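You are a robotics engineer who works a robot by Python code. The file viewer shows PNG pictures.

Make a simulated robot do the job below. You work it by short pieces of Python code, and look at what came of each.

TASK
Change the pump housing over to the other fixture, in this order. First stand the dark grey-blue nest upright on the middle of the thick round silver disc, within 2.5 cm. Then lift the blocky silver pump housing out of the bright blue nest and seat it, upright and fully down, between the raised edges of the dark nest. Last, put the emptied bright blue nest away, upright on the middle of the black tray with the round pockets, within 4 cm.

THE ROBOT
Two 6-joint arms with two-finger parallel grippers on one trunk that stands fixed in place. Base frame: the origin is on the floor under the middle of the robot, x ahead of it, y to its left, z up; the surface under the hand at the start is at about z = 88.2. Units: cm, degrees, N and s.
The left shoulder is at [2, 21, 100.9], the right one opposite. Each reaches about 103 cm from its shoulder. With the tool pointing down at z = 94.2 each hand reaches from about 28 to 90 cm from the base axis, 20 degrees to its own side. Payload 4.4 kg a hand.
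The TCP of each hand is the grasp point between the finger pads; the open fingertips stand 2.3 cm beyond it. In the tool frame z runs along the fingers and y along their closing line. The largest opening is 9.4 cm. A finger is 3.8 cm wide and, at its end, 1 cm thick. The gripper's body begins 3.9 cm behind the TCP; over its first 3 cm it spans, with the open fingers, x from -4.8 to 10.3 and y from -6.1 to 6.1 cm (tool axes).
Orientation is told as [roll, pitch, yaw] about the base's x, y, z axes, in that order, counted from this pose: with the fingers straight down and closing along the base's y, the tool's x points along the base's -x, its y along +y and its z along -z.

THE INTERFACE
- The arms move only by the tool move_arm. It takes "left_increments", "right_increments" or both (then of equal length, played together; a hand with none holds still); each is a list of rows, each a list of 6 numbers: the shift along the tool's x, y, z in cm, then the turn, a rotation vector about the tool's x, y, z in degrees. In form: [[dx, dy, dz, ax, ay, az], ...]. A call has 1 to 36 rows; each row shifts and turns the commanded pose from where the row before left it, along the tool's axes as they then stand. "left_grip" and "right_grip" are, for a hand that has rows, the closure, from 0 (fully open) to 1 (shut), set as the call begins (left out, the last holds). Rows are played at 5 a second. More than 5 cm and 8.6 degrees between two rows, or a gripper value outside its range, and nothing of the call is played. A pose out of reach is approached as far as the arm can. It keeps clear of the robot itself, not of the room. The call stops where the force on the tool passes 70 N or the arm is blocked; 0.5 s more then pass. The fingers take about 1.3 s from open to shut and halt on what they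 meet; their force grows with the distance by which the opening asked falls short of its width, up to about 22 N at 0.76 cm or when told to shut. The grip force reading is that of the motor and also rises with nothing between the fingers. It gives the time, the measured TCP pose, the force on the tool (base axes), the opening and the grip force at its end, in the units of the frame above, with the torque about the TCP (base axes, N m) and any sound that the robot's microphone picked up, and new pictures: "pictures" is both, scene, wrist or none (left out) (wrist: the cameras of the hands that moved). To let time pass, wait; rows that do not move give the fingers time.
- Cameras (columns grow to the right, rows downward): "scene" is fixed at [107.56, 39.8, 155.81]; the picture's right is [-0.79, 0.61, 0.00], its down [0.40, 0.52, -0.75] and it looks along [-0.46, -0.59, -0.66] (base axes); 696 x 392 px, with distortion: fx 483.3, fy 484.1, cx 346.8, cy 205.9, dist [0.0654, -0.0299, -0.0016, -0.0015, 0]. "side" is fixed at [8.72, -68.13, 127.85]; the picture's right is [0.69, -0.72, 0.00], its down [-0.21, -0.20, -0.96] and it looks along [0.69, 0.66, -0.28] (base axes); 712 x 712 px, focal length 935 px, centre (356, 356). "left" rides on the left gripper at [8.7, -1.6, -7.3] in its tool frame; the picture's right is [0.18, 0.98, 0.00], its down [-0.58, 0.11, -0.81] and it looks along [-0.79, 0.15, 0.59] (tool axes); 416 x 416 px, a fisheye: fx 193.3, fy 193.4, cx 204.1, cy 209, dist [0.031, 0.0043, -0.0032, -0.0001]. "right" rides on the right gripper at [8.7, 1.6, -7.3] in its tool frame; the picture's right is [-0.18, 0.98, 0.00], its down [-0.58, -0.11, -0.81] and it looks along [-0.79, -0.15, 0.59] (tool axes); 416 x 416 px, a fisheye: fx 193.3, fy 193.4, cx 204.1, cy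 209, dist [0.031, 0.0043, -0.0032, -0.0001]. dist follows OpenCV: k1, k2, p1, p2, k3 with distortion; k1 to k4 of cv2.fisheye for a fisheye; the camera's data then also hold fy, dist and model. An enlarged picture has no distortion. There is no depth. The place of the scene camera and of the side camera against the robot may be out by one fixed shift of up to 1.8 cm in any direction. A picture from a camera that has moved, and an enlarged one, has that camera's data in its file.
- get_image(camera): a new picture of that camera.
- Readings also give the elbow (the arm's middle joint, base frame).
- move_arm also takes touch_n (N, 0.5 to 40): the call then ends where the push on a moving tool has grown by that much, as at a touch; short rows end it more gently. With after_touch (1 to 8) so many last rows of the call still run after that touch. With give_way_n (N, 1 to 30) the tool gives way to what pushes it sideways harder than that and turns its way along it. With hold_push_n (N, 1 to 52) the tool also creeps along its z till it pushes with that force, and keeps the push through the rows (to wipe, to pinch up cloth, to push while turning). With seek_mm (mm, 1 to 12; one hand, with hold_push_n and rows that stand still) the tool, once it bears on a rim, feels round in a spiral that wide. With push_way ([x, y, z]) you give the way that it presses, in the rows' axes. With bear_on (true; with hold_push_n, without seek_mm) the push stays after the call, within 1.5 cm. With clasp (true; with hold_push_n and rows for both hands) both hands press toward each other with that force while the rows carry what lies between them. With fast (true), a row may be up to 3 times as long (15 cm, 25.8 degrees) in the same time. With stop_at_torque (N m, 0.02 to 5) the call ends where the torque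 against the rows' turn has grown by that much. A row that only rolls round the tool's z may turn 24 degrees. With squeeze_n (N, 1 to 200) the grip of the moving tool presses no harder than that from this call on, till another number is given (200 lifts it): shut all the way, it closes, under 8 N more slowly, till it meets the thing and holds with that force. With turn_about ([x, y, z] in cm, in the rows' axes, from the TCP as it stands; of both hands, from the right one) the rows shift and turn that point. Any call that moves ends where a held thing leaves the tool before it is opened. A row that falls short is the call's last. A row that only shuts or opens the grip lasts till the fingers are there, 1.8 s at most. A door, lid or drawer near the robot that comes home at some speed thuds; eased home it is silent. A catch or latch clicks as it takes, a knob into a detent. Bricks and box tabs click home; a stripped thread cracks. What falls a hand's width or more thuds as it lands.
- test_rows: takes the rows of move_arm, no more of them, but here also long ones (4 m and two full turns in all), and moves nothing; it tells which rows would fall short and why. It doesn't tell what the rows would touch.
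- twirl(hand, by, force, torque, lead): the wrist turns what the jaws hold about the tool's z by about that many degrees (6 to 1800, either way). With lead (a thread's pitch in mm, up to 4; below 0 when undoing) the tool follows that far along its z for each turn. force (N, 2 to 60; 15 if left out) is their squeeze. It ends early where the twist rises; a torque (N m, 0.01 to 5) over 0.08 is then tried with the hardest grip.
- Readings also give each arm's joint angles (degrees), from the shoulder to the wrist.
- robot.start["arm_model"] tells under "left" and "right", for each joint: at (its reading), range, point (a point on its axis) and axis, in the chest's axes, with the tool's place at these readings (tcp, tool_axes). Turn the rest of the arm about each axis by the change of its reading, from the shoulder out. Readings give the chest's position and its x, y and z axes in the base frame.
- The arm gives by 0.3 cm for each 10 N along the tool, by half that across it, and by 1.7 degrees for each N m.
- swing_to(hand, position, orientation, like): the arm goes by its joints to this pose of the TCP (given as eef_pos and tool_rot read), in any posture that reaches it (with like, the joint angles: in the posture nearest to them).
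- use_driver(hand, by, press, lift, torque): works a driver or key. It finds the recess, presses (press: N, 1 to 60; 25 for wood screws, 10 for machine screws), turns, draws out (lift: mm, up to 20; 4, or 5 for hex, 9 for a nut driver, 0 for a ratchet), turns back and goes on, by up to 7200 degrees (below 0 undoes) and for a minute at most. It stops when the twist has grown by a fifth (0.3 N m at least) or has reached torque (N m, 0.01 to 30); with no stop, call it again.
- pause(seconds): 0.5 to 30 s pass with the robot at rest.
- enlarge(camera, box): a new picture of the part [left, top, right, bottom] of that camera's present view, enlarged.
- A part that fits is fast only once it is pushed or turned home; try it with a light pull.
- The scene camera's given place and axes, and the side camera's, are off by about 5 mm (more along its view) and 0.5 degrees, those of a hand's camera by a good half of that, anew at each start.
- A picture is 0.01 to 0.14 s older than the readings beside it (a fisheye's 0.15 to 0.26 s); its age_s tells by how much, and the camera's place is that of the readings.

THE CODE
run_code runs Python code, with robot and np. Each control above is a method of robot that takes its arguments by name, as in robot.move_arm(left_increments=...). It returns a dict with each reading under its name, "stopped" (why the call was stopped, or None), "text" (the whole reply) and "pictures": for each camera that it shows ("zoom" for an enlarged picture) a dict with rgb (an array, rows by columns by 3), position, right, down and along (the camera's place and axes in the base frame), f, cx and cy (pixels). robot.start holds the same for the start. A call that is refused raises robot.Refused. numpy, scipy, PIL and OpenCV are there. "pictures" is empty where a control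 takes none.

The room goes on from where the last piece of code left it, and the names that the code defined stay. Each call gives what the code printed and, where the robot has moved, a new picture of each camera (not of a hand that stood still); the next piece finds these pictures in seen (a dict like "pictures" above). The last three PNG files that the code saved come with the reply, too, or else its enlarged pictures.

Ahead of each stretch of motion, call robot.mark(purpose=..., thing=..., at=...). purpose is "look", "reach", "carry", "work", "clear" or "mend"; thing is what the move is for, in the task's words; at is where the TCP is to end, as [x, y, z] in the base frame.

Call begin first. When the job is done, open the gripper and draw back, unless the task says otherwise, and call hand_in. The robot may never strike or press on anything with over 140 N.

Request:
begin()

```text
The code runs in /workdir/runs/start0.
clock: 0.0
left_eef_pos: [52.06, 10.33, 116.02]
left_tool_rot: [0.0, -0.2, -14.3]
left_wrist_force: [0.0, 0.3, -1.0]
left_wrist_torque: [-0.01, -0.04, 0.05]
left_gripper_width: 9.43
left_grip_force: 0.1
left_joint angles: [-30.1, 19.7, 0.0, 104.2, -18.7, 67.5, 24.8]
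left_elbow: [18.94, 26.34, 144.19]
right_eef_pos: [61.45, -37.8, 120.1]
right_tool_rot: [0.0, 0.0, -14.4]
right_wrist_force: [0.8, -0.4, 0.5]
right_wrist_torque: [-0.03, 0.01, -0.02]
right_gripper_width: 9.4
right_grip_force: 0.1
right_joint angles: [-3.5, 22.4, 0.0, 79.5, -20.3, 80.0, 21.6]
right_elbow: [23.62, -34.09, 140.76]
chest position: [0.04, -0.09, 100.81]
chest axes: [[1.0, 0.0, 0.0], [0.0, 1.0, 0.0], [0.0, 0.0, 1.0]]
at 0 s; pictures: scene, right, left, side
```

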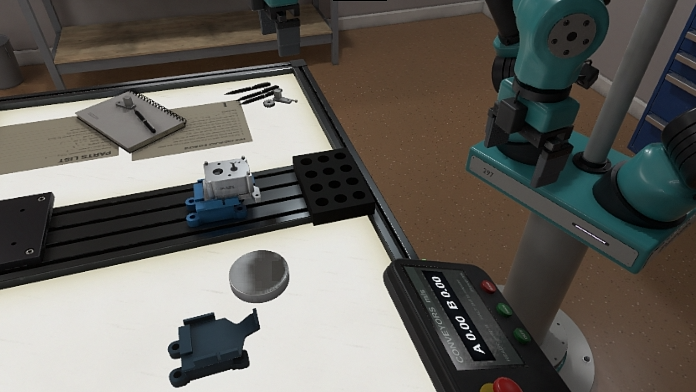

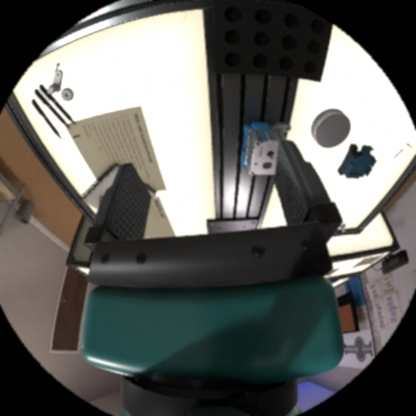

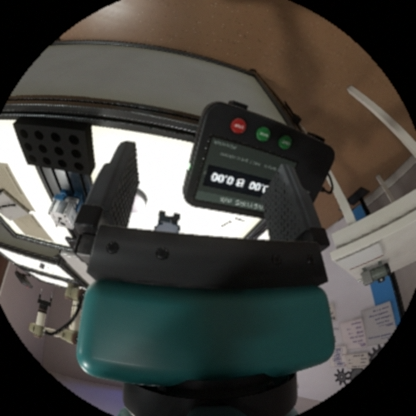

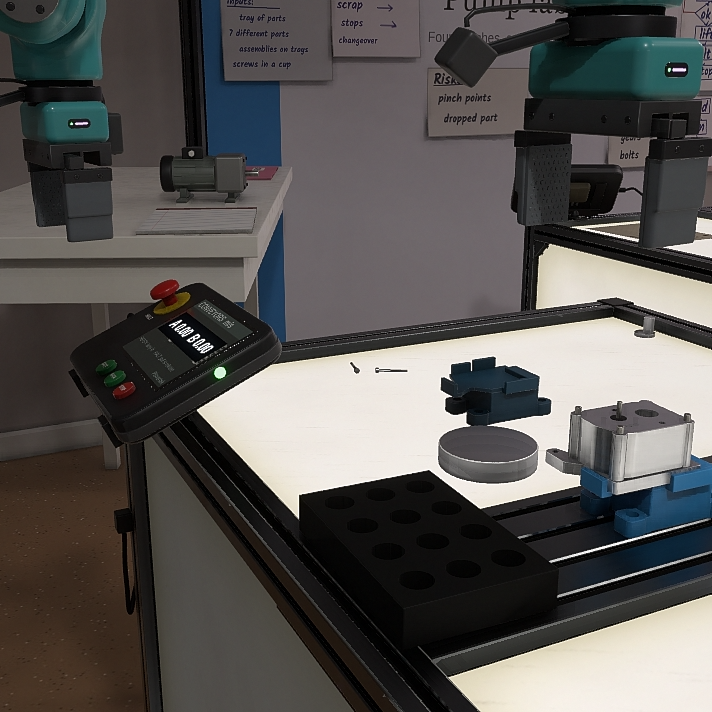

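```python
import numpy as np, cv2
from PIL import Image
print(robot.start.keys())
for k,v in robot.start['pictures'].items():
    print(k, {a:(b if a!='rgb' else b.shape) for a,b in v.items()})
print(robot.start['arm_model'])
Z={}
def zoom(cam,box,name):
    r=robot.enlarge(camera=cam,box=box)
    p=r['pictures']['zoom']; Z[name]=p
    Image.fromarray(p['rgb']).save(name+'.png')
    print(name,{a:(b if a!='rgb' else b.shape) for a,b in p.items()})
    return p
zoom('scene',[155,285,275,392],'s_dark')
zoom('scene',[170,140,280,240],'s_house')
zoom('side',[430,340,570,440],'d_dark')
```

```text
dict_keys(['stopped', 'text', 'clock', 'left_eef_pos', 'left_tool_rot', 'left_wrist_force', 'left_wrist_torque', 'left_gripper_width', 'left_grip_force', 'left_joint angles', 'left_elbow', 'right_eef_pos', 'right_tool_rot', 'right_wrist_force', 'right_wrist_torque', 'right_gripper_width', 'right_grip_force', 'right_joint angles', 'right_elbow', 'chest position', 'chest axes', 'pictures', 'arm_model'])
scene {'position': array([107.56,  39.8 , 155.81]), 'right': array([-0.7909,  0.6119,  0.    ]), 'down': array([ 0.4047,  0.5231, -0.7501]), 'along': array([-0.459 , -0.5932, -0.6614]), 'f': 483.3, 'cx': 346.8, 'cy': 205.9, 'fy': 484.1, 'dist': array([ 0.0654, -0.0299, -0.0016, -0.0015,  0.    ]), 'model': 'radial', 'age_s': 0.04, 'rgb': (392, 696, 3)}
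right {'position': array([ 53.37, -33.84, 127.45]), 'right': array([ 4.212e-01,  9.069e-01, -8.000e-04]), 'down': array([ 0.5368, -0.2486,  0.8063]), 'along': array([ 0.731 , -0.34  , -0.5916]), 'f': 193.3, 'cx': 204.1, 'cy': 209.0, 'fy': 193.4, 'dist': array([ 0.031 ,  0.0043, -0.0032, -0.0001]), 'model': 'fisheye', 'age_s': 0.244, 'rgb': (416, 416, 3)}
left {'position': array([ 43.21,  11.13, 123.45]), 'right': array([ 0.0647,  0.9979, -0.0014]), 'down': array([ 0.5885, -0.0369,  0.8077]), 'along': array([ 0.8059, -0.0531, -0.5897]), 'f': 193.3, 'cx': 204.1, 'cy': 209.0, 'fy': 193.4, 'dist': array([ 0.031 ,  0.0043, -0.0032, -0.0001]), 'model': 'fisheye', 'age_s': 0.24, 'rgb': (416, 416, 3)}
side {'position': array([  8.72, -68.13, 127.85]), 'right': array([ 0.6896, -0.7242,  0.    ]), 'down': array([-0.2057, -0.1959, -0.9588]), 'along': array([ 0.6944,  0.6611, -0.2841]), 'f': 934.8, 'cx': 356.0, 'cy': 356.0, 'age_s': 0.031, 'rgb': (712, 712, 3)}
{'left': {'at': [-30.14, 19.74, 0.0, 104.17, -18.73, 67.5, 24.78], 'range': [[-129.0, 129.0], [-84.0, 118.0], [0.0, 0.0], [2.0, 147.0], [-164.0, 164.0], [-115.0, 115.0], [-172.0, 172.0]], 'point': [[2.0, 14.84, -16.77], [2.0, 20.96, 0.0], [6.1, 23.25, 13.22], [18.99, 26.31, 43.43], [29.48, 19.49, 42.5], [52.01, 10.29, 32.91], [52.02, 10.29, 25.91]], 'axis': [[0.0, 0.3429, 0.9394], [0.5022, 0.8123, -0.2965], [0.0, 0.0, 0.0], [0.5022, 0.8123, -0.2965], [-0.7177, 0.5828, 0.3811], [0.6305, 0.7762, 0.0004], [-0.0016, 0.0007, 1.0]], 'slides': [False, False, False, False, False, False, False], 'tcp': [52.04, 10.28, 15.21], 'tool_axes': [[-0.969, 0.2471, -0.0017], [0.2471, 0.969, -0.0003], [0.0016, -0.0007, -1.0]]}, 'right': {'at': [-3.45, 22.4, 0.0, 79.5, -20.34, 80.01, 21.65], 'range': [[-129.0, 129.0], [-84.0, 118.0], [0.0, 0.0],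 [2.0, 147.0], [-164.0, 164.0], [-115.0, 115.0], [-172.0, 172.0]], 'point': [[2.0, -14.84, -16.77], [2.0, -20.96, 0.0], [7.34, -25.11, 12.29], [23.57, -34.03, 39.59], [35.99, -33.86, 41.32], [61.5, -37.69, 36.95], [61.5, -37.69, 29.95]], 'axis': [[0.0, 0.3429, -0.9394], [-0.0603, 0.9377, 0.3423], [0.0, 0.0, 0.0], [-0.0603, 0.9377, 0.3423], [0.9768, 0.1261, -0.1734], [-0.128, 0.9918, 0.0], [0.0, 0.0, -1.0]], 'slides': [False, False, False, False, False, False, False], 'tcp': [61.5, -37.69, 19.25], 'tool_axes': [[-0.9691, 0.2469, 0.0], [0.2469, 0.969, 0.0], [0.0, 0.0, -1.0]]}}
s_dark {'position': array([107.56,  39.8 , 155.81]), 'right': array([-0.7909,  0.6119,  0.    ]), 'down': array([ 0.4047,  0.5231, -0.7501]), 'along': array([-0.459 , -0.5932, -0.6614]), 'f': 1776.3, 'cx': 826.6, 'cy': -287.5, 'age_s': 0.04, 'rgb': (390, 696, 3)}
s_house {'position': array([107.56,  39.8 , 155.81]), 'right': array([-0.7909,  0.6119,  0.    ]), 'down': array([ 0.4047,  0.5231, -0.7501]), 'along': array([-0.459 , -0.5932, -0.6614]), 'f': 1890.6, 'cx': 820.6, 'cy': 256.3, 'age_s': 0.04, 'rgb': (390, 696, 3)}
d_dark {'position': array([  8.72, -68.13, 127.85]), 'right': array([ 0.6896, -0.7242,  0.    ]), 'down': array([-0.2057, -0.1959, -0.9588]), 'along': array([ 0.6944,  0.6611, -0.2841]), 'f': 4754.3, 'cx': -376.3, 'cy': 183.1, 'age_s': 0.031, 'rgb': (712, 712, 3)}
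at 0 s; pictures: s_dark.png, s_house.png, d_dark.png
```

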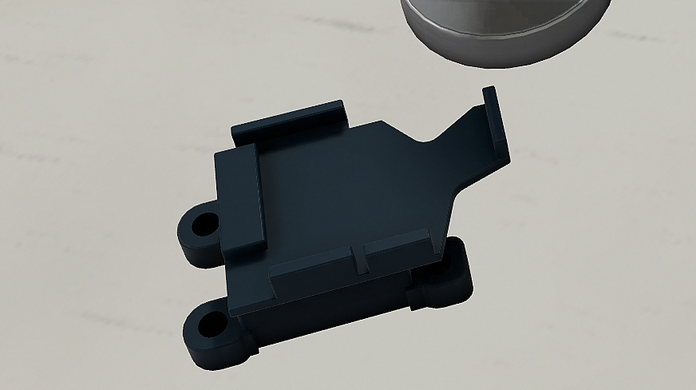

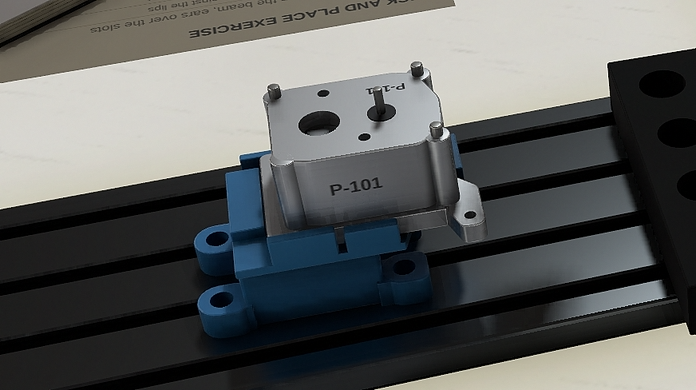

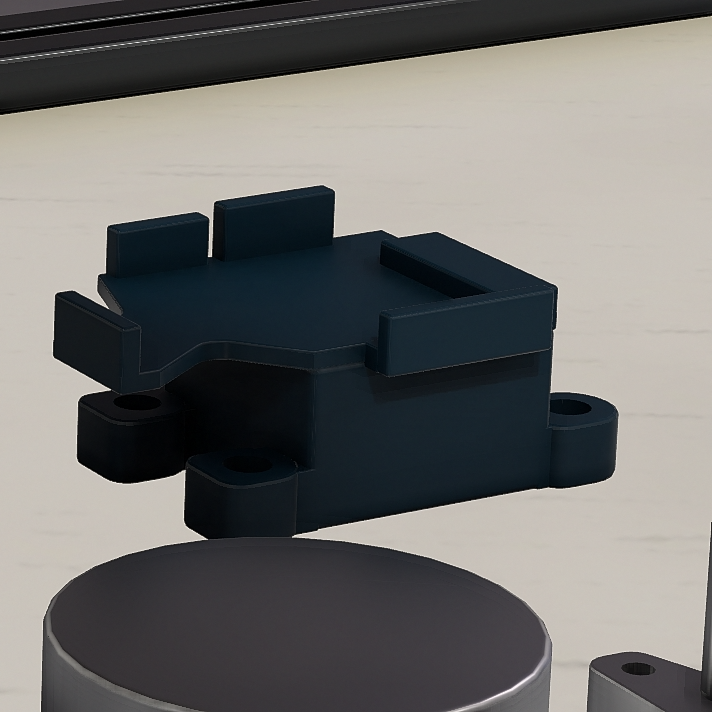

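```python
zoom('side',[540,385,712,557],'d_house')
zoom('side',[285,400,585,700],'d_tray')
zoom('scene',[215,130,395,320],'s_tray')
```

```text
d_house {'position': array([  8.72, -68.13, 127.85]), 'right': array([ 0.6896, -0.7242,  0.    ]), 'down': array([-0.2057, -0.1959, -0.9588]), 'along': array([ 0.6944,  0.6611, -0.2841]), 'f': 3869.8, 'cx': -761.7, 'cy': -120.0, 'age_s': 0.031, 'rgb': (712, 712, 3)}
d_tray {'position': array([  8.72, -68.13, 127.85]), 'right': array([ 0.6896, -0.7242,  0.    ]), 'down': array([-0.2057, -0.1959, -0.9588]), 'along': array([ 0.6944,  0.6611, -0.2841]), 'f': 2218.7, 'cx': 168.5, 'cy': -104.4, 'age_s': 0.031, 'rgb': (712, 712, 3)}
s_tray {'position': array([107.56,  39.8 , 155.81]), 'right': array([-0.7909,  0.6119,  0.    ]), 'down': array([ 0.4047,  0.5231, -0.7501]), 'along': array([-0.459 , -0.5932, -0.6614]), 'f': 995.2, 'cx': 433.2, 'cy': 155.5, 'age_s': 0.04, 'rgb': (390, 696, 3)}
at 0 s; pictures: d_house.png, d_tray.png, s_tray.png
```

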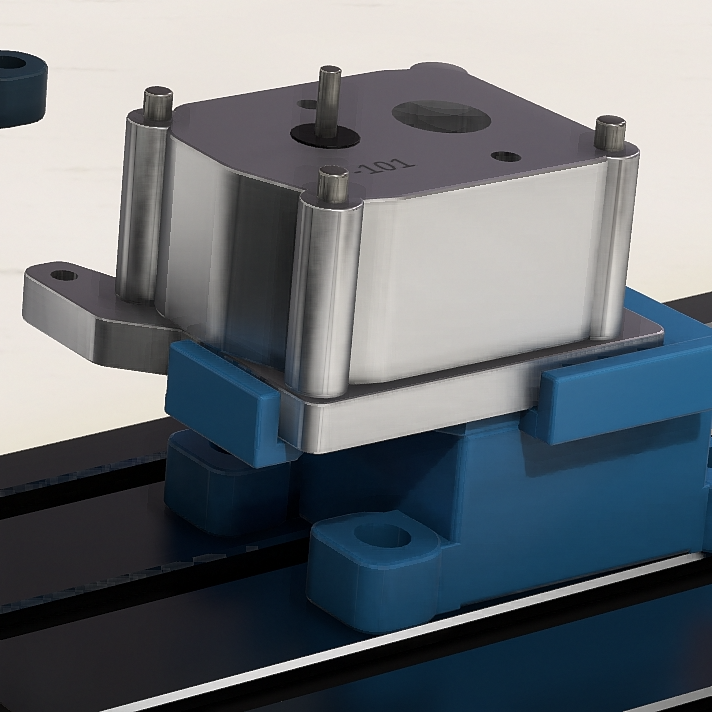

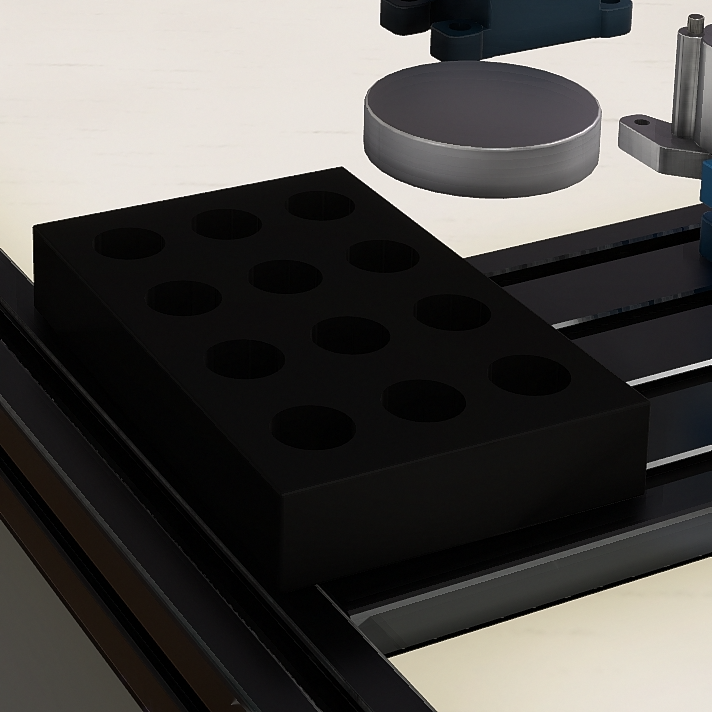

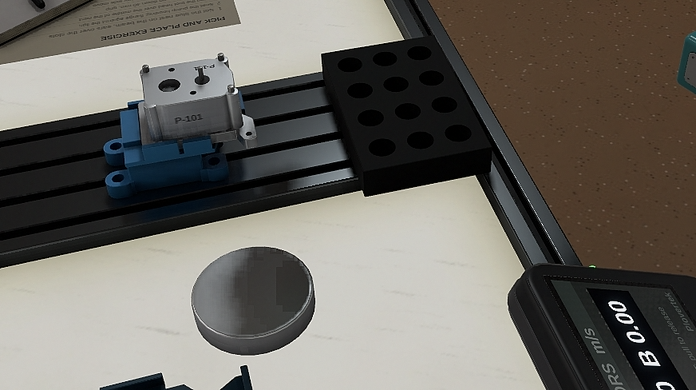

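```python
zoom('right',[225,105,305,185],'r_house')
zoom('right',[300,100,390,190],'r_dark')
zoom('left',[135,190,205,260],'l_dark')
```

```text
r_house {'position': array([ 53.37, -33.84, 127.45]), 'right': array([ 4.212e-01,  9.069e-01, -8.000e-04]), 'down': array([ 0.5368, -0.2486,  0.8063]), 'along': array([ 0.731 , -0.34  , -0.5916]), 'f': 791.4, 'cx': -85.3, 'cy': 514.6, 'age_s': 0.244, 'rgb': (416, 416, 3)}
r_dark {'position': array([ 53.37, -33.84, 127.45]), 'right': array([ 4.212e-01,  9.069e-01, -8.000e-04]), 'down': array([ 0.5368, -0.2486,  0.8063]), 'along': array([ 0.731 , -0.34  , -0.5916]), 'f': 393.0, 'cx': -211.7, 'cy': 412.6, 'age_s': 0.244, 'rgb': (416, 416, 3)}
l_dark {'position': array([ 43.21,  11.13, 123.45]), 'right': array([ 0.0647,  0.9979, -0.0014]), 'down': array([ 0.5885, -0.0369,  0.8077]), 'along': array([ 0.8059, -0.0531, -0.5897]), 'f': 1080.3, 'cx': 410.9, 'cy': 111.7, 'age_s': 0.24, 'rgb': (416, 416, 3)}
at 0 s; pictures: r_house.png, r_dark.png, l_dark.png
```

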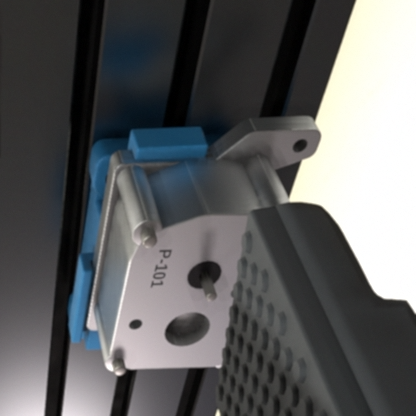

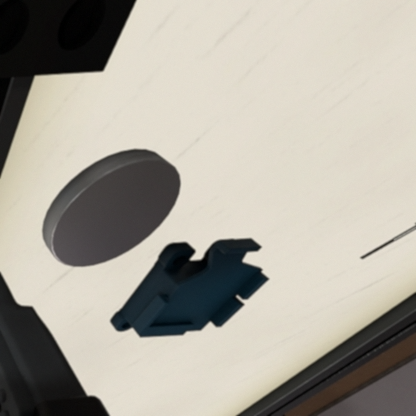

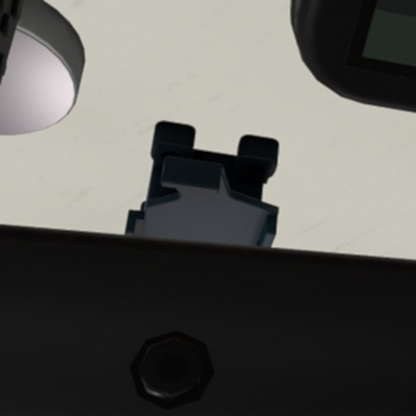

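```python
def ray(p,u,v):
    if p.get('model')=='fisheye':
        K=np.array([[p['f'],0,p['cx']],[0,p['fy'],p['cy']],[0,0,1.]])
        x,y=cv2.fisheye.undistortPoints(np.array([[[u,v]]],float),K,np.array(p['dist'],float))[0,0]
    elif p.get('model')=='radial':
        K=np.array([[p['f'],0,p['cx']],[0,p['fy'],p['cy']],[0,0,1.]])
        x,y=cv2.undistortPoints(np.array([[[u,v]]],float),K,np.array(p['dist'],float))[0,0]
    else:
        x=(u-p['cx'])/p['f']; y=(v-p['cy'])/p.get('fy',p['f'])
    d=p['along']+x*p['right']+y*p['down']
    return np.array(p['position'],float), d/np.linalg.norm(d)
def tri(*obs):
    A=np.zeros((3,3));b=np.zeros(3);rs=[]
    for n,u,v in obs:
        o,d=ray(Z[n] if isinstance(n,str) else n,u,v); M=np.eye(3)-np.outer(d,d); A+=M;b+=M@o;rs.append((o,M))
    X=np.linalg.solve(A,b)
    return X.round(2),[round(float(np.linalg.norm(M@(X-o))),2) for o,M in rs]
def onz(n,u,v,z):
    o,d=ray(Z[n] if isinstance(n,str) else n,u,v); return (o+d*(z-o[2])/d[2]).round(2)
def proj(n,X):
    p=Z[n] if isinstance(n,str) else n
    X=np.atleast_2d(X)-p['position']; c=np.stack([X@p['right'],X@p['down'],X@p['along']],1)
    if p.get('model')=='fisheye':
        r=np.hypot(c[:,0],c[:,1]);th=np.arctan2(r,c[:,2]);k=p['dist']
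        td=th*(1+k[0]*th**2+k[1]*th**4+k[2]*th**6+k[3]*th**8)
        return np.stack([p['cx']+p['f']*td*c[:,0]/r,p['cy']+p['fy']*td*c[:,1]/r],1)
    if p.get('model')=='radial':
        K=np.array([[p['f'],0,p['cx']],[0,p['fy'],p['cy']],[0,0,1.]])
        return cv2.projectPoints(c,np.zeros(3),np.zeros(3),K,np.array(p['dist'],float))[0][:,0]
    return np.stack([p['cx']+p['f']*c[:,0]/c[:,2],p['cy']+p.get('fy',p['f'])*c[:,1]/c[:,2]],1)
for k,v in robot.start['pictures'].items(): Z[k+'0']=v
print('housing pins')
print(tri(('s_house',274,87),('d_house',611,119),('r_house',120,370)))
print(tri(('s_house',417,65),('d_house',333,169),('r_house',149,240)))
print(tri(('s_house',437,124),('d_house',158,90)))
print('shaft',tri(('s_house',378,89),('d_house',330,69),('r_house',212,296)))
print('big hole',tri(('s_house',319,122),('d_house',441,116),('r_house',187,329)))
print('small hole',tri(('s_house',323,93),('d_house',506,156),('r_house',136,324)))
print('ear hole',tri(('s_house',470,215),('d_house',64,275),('r_house',300,146)))
print('dark ear hole far -y',tri(('s_dark',205,221),('d_dark',570,407)))
print('dark tail top -y',tri(('s_dark',489,87),('d_dark',131,326)))
print('dark tail top +y',tri(('s_dark',501,139),('d_dark',64,293)))
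print('dark -y lip top near',tri(('s_dark',342,102),('d_dark',385,314)))
print('dark -y lip top far',tri(('s_dark',232,129),('d_dark',553,288)))
print('dark +y lip far',tri(('s_dark',270,268),('d_dark',330,188)))
print('dark +y lip near',tri(('s_dark',430,231),('d_dark',112,227)))
print('tray',tri(('s_tray',322,54),('d_tray',649,399)),tri(('s_tray',435,37),('d_tray',283,494)),tri(('s_tray',492,147),('d_tray',33,226)),tri(('s_tray',362,169),('d_tray',343,167)))
print('disc',tri(('s_tray',252,290),('d_tray',483,105)))
def show(n,name,box=None,s=2,gamma=0.5,pts=None,lines=None):
    im=(Z[n] if isinstance(n,str) else n)['rgb']
    if box is None: box=[0,0,im.shape[1],im.shape[0]]
    im=im[box[1]:box[3],box[0]:box[2]]
    im=(255*(im/255.)**gamma).astype(np.uint8)
    im=cv2.resize(im,None,fx=s,fy=s,interpolation=cv2.INTER_CUBIC)
    f=lambda q:(int(round(((q[0]-box[0]+.5)*s-.5)*16)),int(round(((q[1]-box[1]+.5)*s-.5)*16)))
    if pts is not None:
        for q in pts: cv2.circle(im,f(q),32,(255,0,0),-1,cv2.LINE_AA,4)
    if lines is not None:
        for L in lines:
            for a,b in zip(L[:-1],L[1:]): cv2.line(im,f(a),f(b),(255,40,40),1,cv2.LINE_AA,4)
    Image.fromarray(im).save(name+'.png')
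zoom('scene',[160,300,266,392],'s_dark2')
show('s_dark','a',[160,70,530,385],3)
show('d_dark','b',[30,160,650,560],2)
```

```text
housing pins
(array([ 82.26, -36.59,  99.96]), [0.4, 0.67, 1.03])
(array([ 75.63, -33.88, 100.  ]), [0.49, 0.65, 1.07])
(array([ 77.82, -29.  , 100.35]), [0.11, 0.11])
shaft (array([ 78.7 , -32.05, 100.91]), [0.43, 0.64, 1.03])
big hole (array([ 81.52, -33.25,  99.44]), [0.45, 0.63, 1.04])
small hole (array([ 80.27, -35.33,  99.41]), [0.45, 0.63, 1.05])
ear hole (array([ 77.12, -27.08,  95.47]), [0.49, 0.59, 1.02])
dark ear hole far -y (array([102.71,  -9.82,  90.03]), [0.25, 0.25])
dark tail top -y (array([90.83, -5.59, 94.  ]), [0.21, 0.21])
dark tail top +y (array([91.74, -2.95, 94.  ]), [0.19, 0.19])
dark -y lip top near (array([96.07, -8.9 , 93.77]), [0.22, 0.22])
dark -y lip top far (array([100.35, -10.58,  93.73]), [0.29, 0.29])
dark +y lip far (array([101.91,  -3.1 ,  94.33]), [0.27, 0.27])
dark +y lip near (array([96.19, -0.83, 94.15]), [0.23, 0.23])
tray (array([ 63.57, -36.52,  93.35]), [0.02, 0.02]) (array([ 51.85, -31.73,  93.21]), [0.09, 0.09]) (array([ 58.97, -13.63,  93.4 ]), [0.1, 0.1]) (array([ 70.7 , -18.54,  93.52]), [0.09, 0.09])
disc (array([ 85.37, -14.46,  90.63]), [0.1, 0.1])
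s_dark2 {'position': array([107.56,  39.8 , 155.81]), 'right': array([-0.7909,  0.6119,  0.    ]), 'down': array([ 0.4047,  0.5231, -0.7501]), 'along': array([-0.459 , -0.5932, -0.6614]), 'f': 2064.8, 'cx': 913.0, 'cy': -397.4, 'age_s': 0.04, 'rgb': (390, 696, 3)}
at 0 s; pictures: s_dark2.png, a.png, b.png
```

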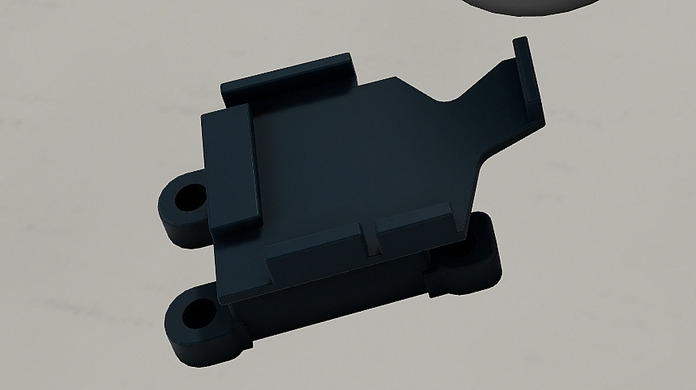

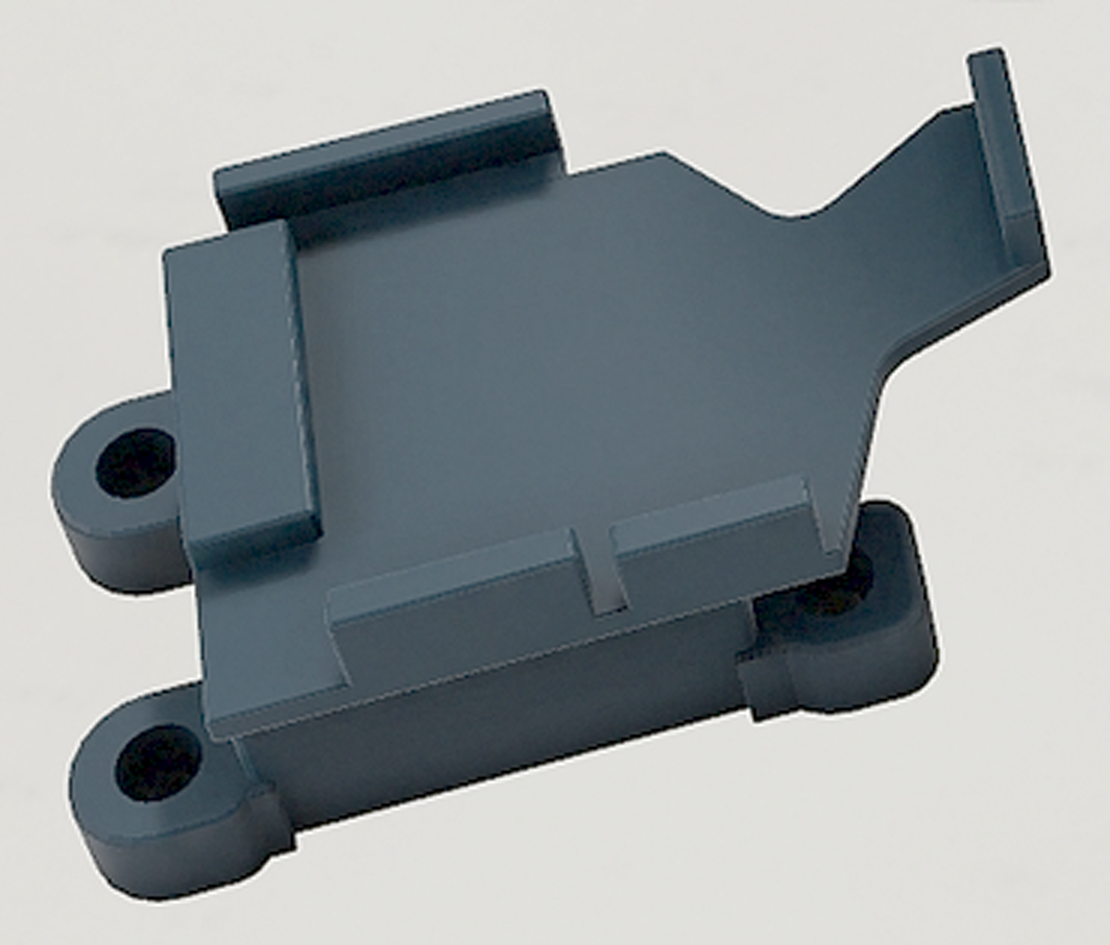

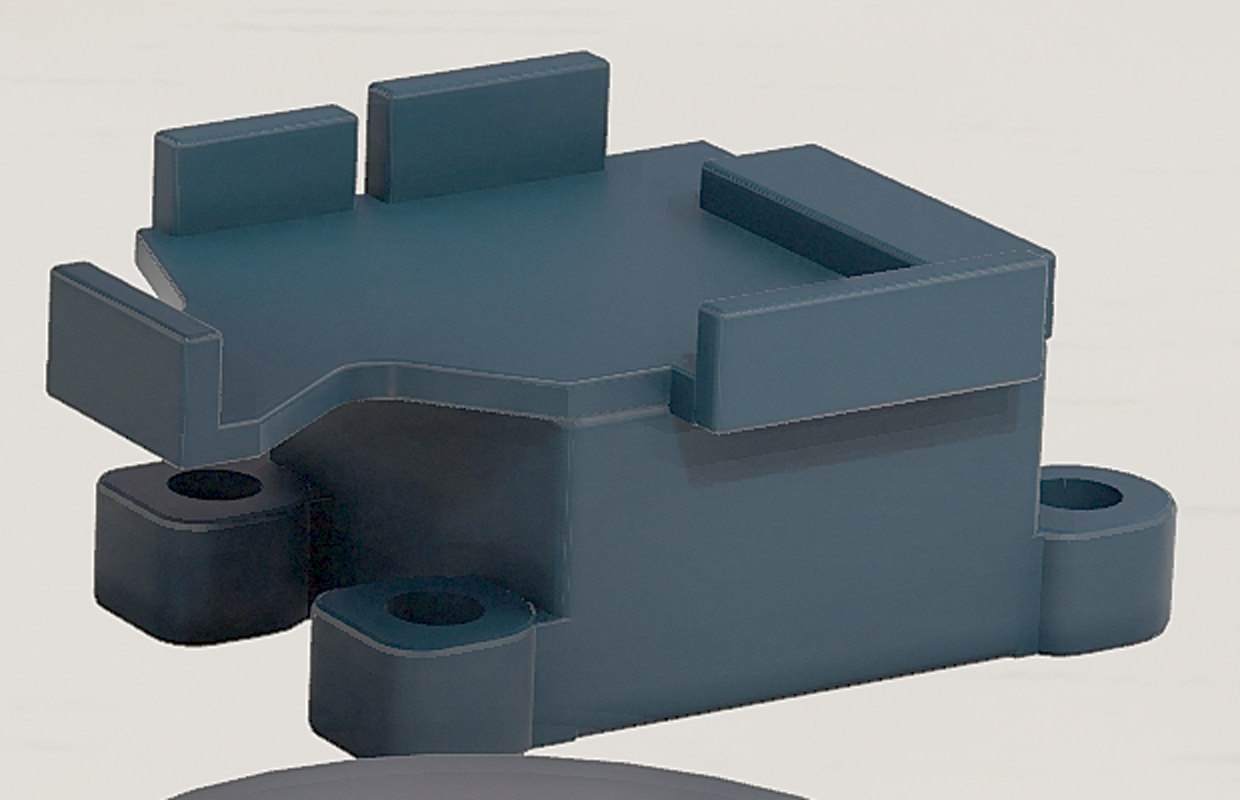

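```python
zoom('side',[420,0,712,292],'d_rg')
zoom('side',[0,60,200,260],'d_lg')
zoom('scene',[450,20,640,200],'s_lg')
show('d_rg','a',None,1.5,0.6);show('d_lg','b',None,1.5,0.6);show('s_lg','c',None,2,0.6)
```

```text
d_rg {'position': array([  8.72, -68.13, 127.85]), 'right': array([ 0.6896, -0.7242,  0.    ]), 'down': array([-0.2057, -0.1959, -0.9588]), 'along': array([ 0.6944,  0.6611, -0.2841]), 'f': 2279.4, 'cx': -156.1, 'cy': 868.1, 'age_s': 0.031, 'rgb': (712, 712, 3)}
d_lg {'position': array([  8.72, -68.13, 127.85]), 'right': array([ 0.6896, -0.7242,  0.    ]), 'down': array([-0.2057, -0.1959, -0.9588]), 'along': array([ 0.6944,  0.6611, -0.2841]), 'f': 3328.0, 'cx': 1267.4, 'cy': 1053.8, 'age_s': 0.031, 'rgb': (712, 712, 3)}
s_lg {'position': array([107.56,  39.8 , 155.81]), 'right': array([-0.7909,  0.6119,  0.    ]), 'down': array([ 0.4047,  0.5231, -0.7501]), 'along': array([-0.459 , -0.5932, -0.6614]), 'f': 1059.0, 'cx': -79.9, 'cy': 401.5, 'age_s': 0.04, 'rgb': (390, 696, 3)}
at 0 s; pictures: a.png, b.png, c.png
```

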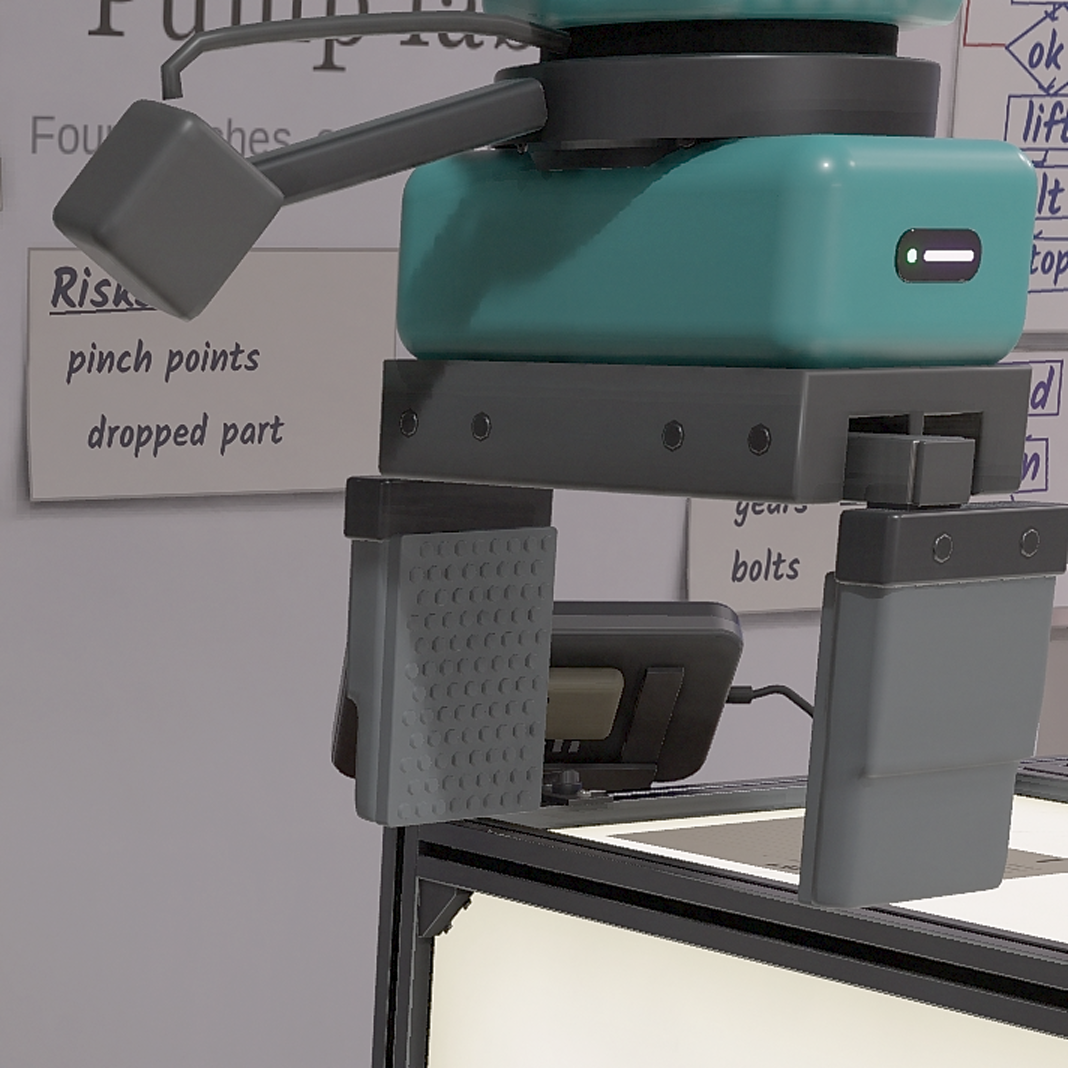

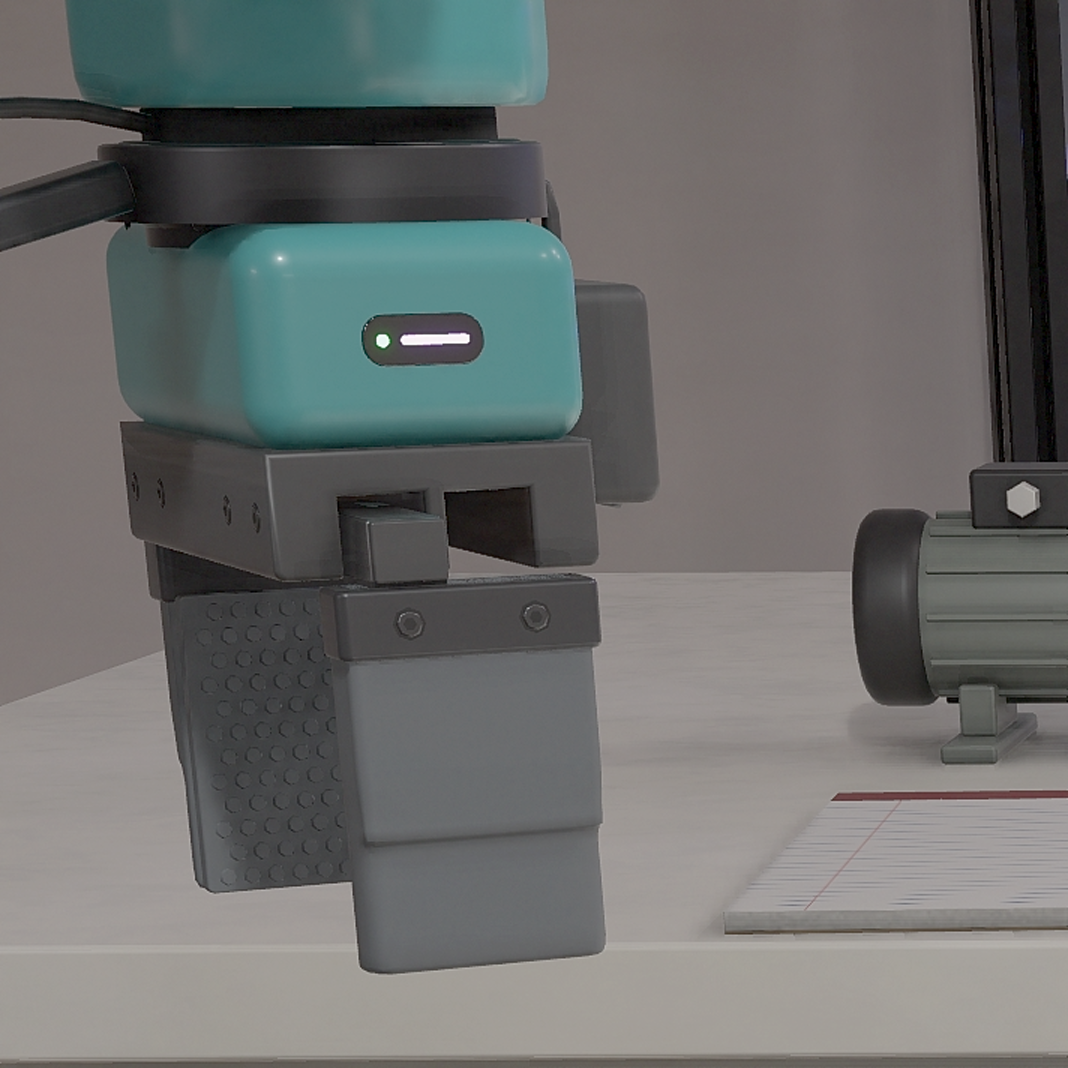

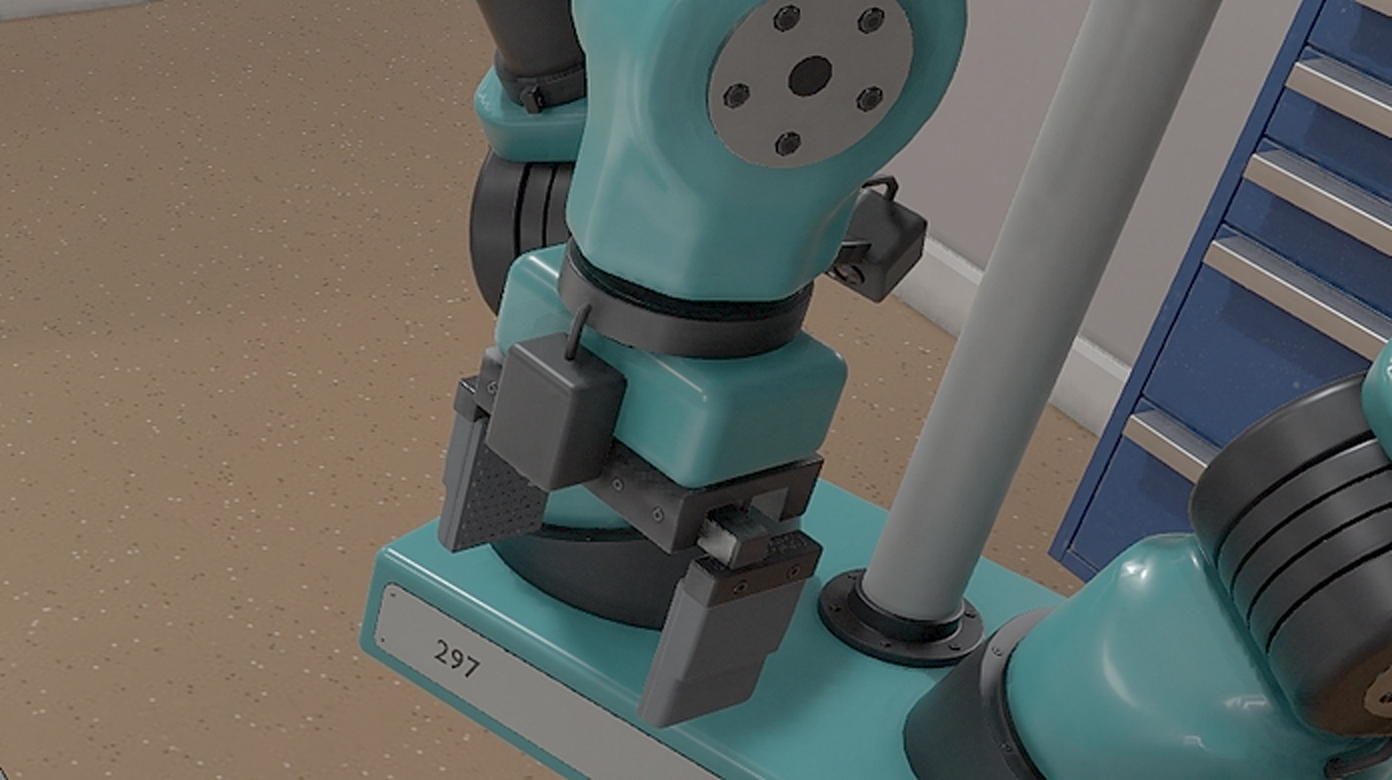

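```python
from scipy.spatial.transform import Rotation as Rot
R0=np.diag([-1.,1,-1])
def Rtool(rpy): return Rot.from_euler('xyz',rpy,degrees=True).as_matrix()@R0
def rpy_of(R): return Rot.from_matrix(R@R0.T).as_euler('xyz',degrees=True)
st=robot.start
def boxlines(x0,x1,y0,y1,z0,z1):
    L=[]
    for z in(z0,z1): L.append(np.array([[x0,y0,z],[x1,y0,z],[x1,y1,z],[x0,y1,z],[x0,y0,z]],float))
    for x in(x0,x1):
        for y in(y0,y1): L.append(np.array([[x,y,z0],[x,y,z1]],float))
    return L
def handlines(p,R,w):
    L=boxlines(-1.9,1.9,w/2,w/2+1,-2.6,2.3)+boxlines(-1.9,1.9,-w/2-1,-w/2,-2.6,2.3)+boxlines(-2.4,2.4,-5.3,5.3,-5.9,-3.9)
    return [l@R.T+p for l in L]
for h,n,o,s in(('right','d_rg','a',1.5),('left','d_lg','b',1.5),('left','s_lg','c',2)):
    p=np.array(st[h+'_eef_pos']);R=Rtool(st[h+'_tool_rot'])
    show(n,o,None,s,0.6,lines=[proj(n,l) for l in handlines(p,R,9.4)])
print(Rtool(st['right_tool_rot']).T)
```

```text
[[-0.96858316  0.24868989  0.        ]
 [ 0.24868989  0.96858316  0.        ]
 [ 0.          0.         -1.        ]]
at 0 s; pictures: a.png, b.png, c.png
```

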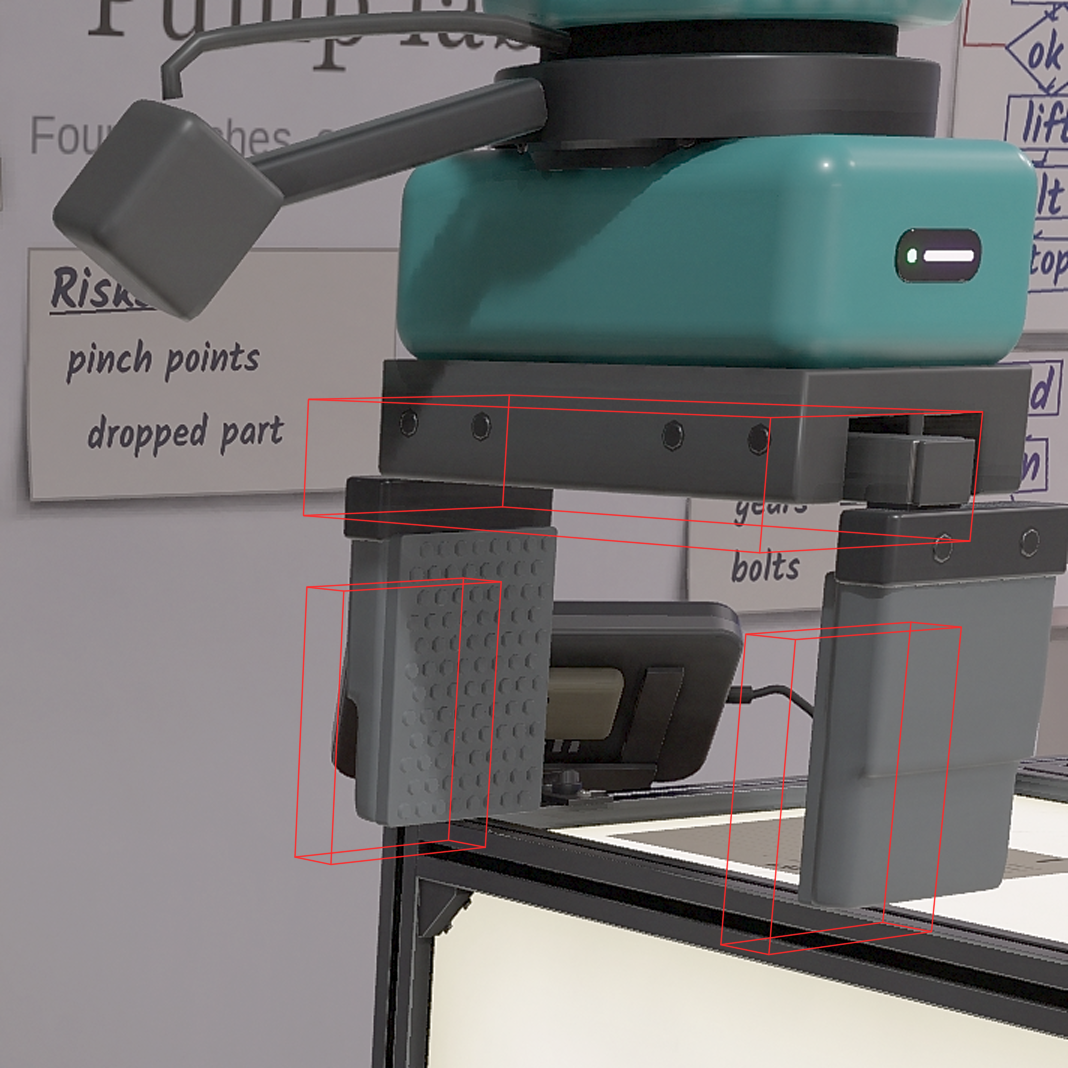

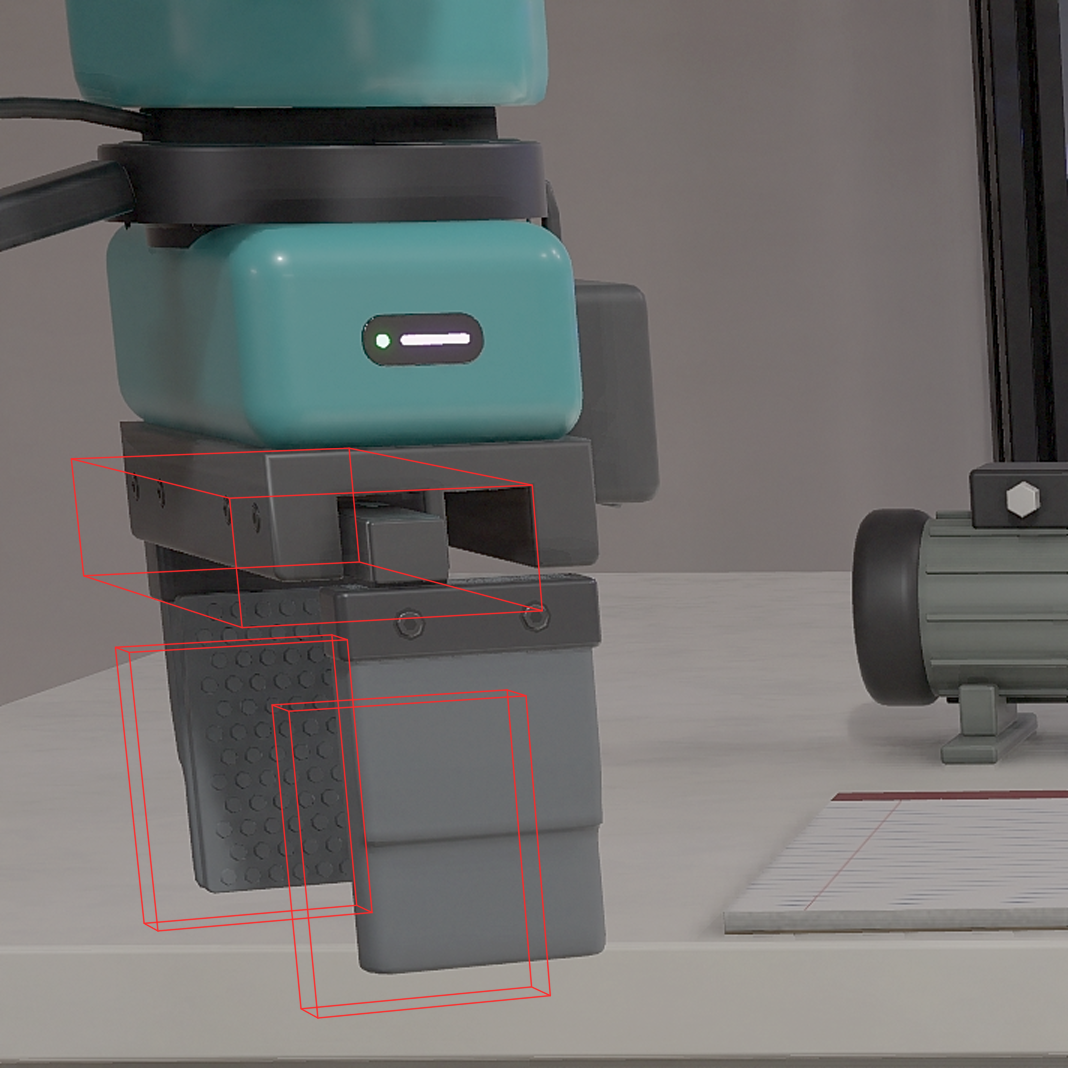

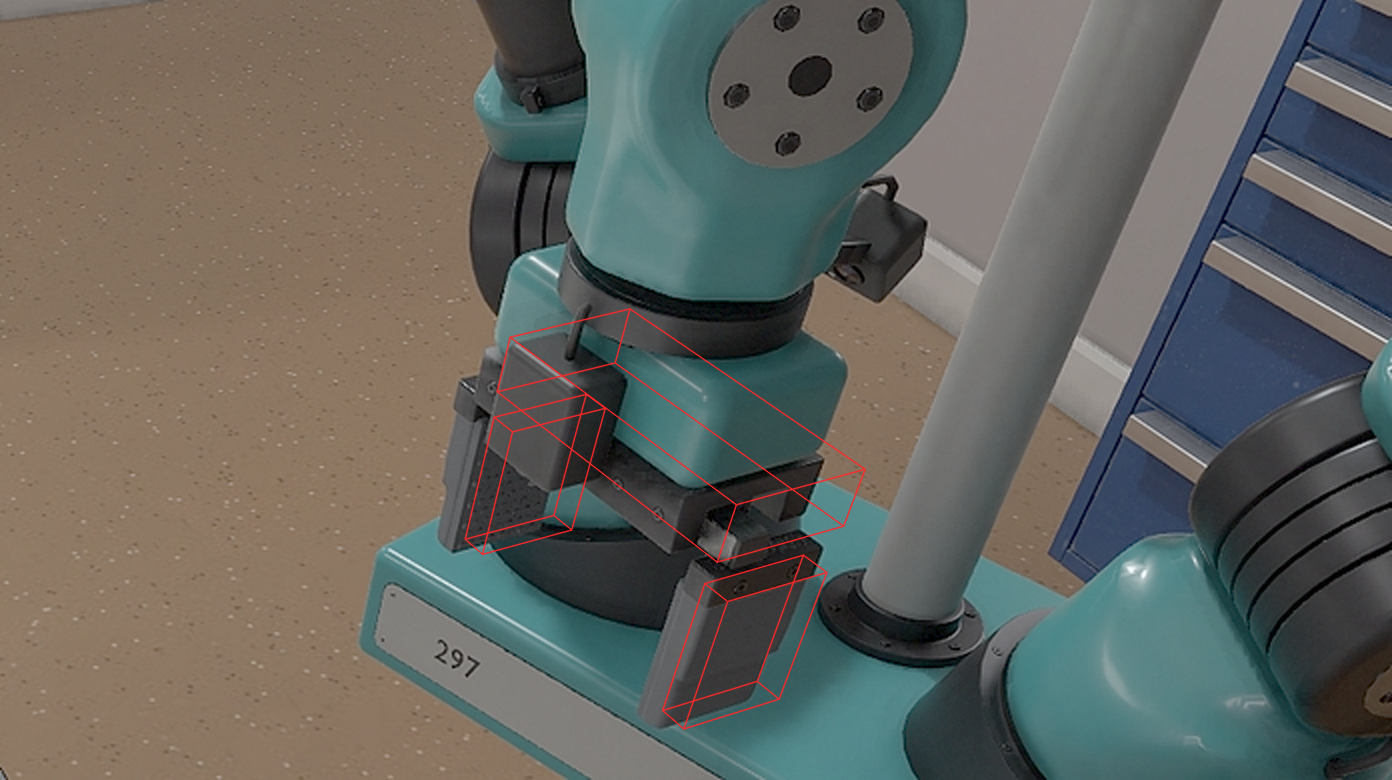

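```python
zoom('scene',[235,0,341,60],'s_rg')
p=np.array(st['right_eef_pos']);R=Rtool(st['right_tool_rot'])
show('s_rg','a',None,2,0.6,lines=[proj('s_rg',l) for l in handlines(p,R,9.4)[:12]])
zoom('right',[205,0,345,100],'r_tray'); show('r_tray','b',None,2.5,0.45)
zoom('left',[5,105,105,205],'l_tray'); show('l_tray','c',None,2.5,0.45)
```

```text
s_rg {'position': array([107.56,  39.8 , 155.81]), 'right': array([-0.7909,  0.6119,  0.    ]), 'down': array([ 0.4047,  0.5231, -0.7501]), 'along': array([-0.459 , -0.5932, -0.6614]), 'f': 3196.3, 'cx': 731.9, 'cy': 1342.3, 'age_s': 0.04, 'rgb': (390, 696, 3)}
r_tray {'position': array([ 53.37, -33.84, 127.45]), 'right': array([ 4.212e-01,  9.069e-01, -8.000e-04]), 'down': array([ 0.5368, -0.2486,  0.8063]), 'along': array([ 0.731 , -0.34  , -0.5916]), 'f': 194.4, 'cx': -1.2, 'cy': 416.8, 'age_s': 0.244, 'rgb': (416, 416, 3)}
l_tray {'position': array([ 43.21,  11.13, 123.45]), 'right': array([ 0.0647,  0.9979, -0.0014]), 'down': array([ 0.5885, -0.0369,  0.8077]), 'along': array([ 0.8059, -0.0531, -0.5897]), 'f': 328.7, 'cx': 598.9, 'cy': 367.9, 'age_s': 0.24, 'rgb': (416, 416, 3)}
at 0 s; pictures: b.png, l_tray.png, c.png
```

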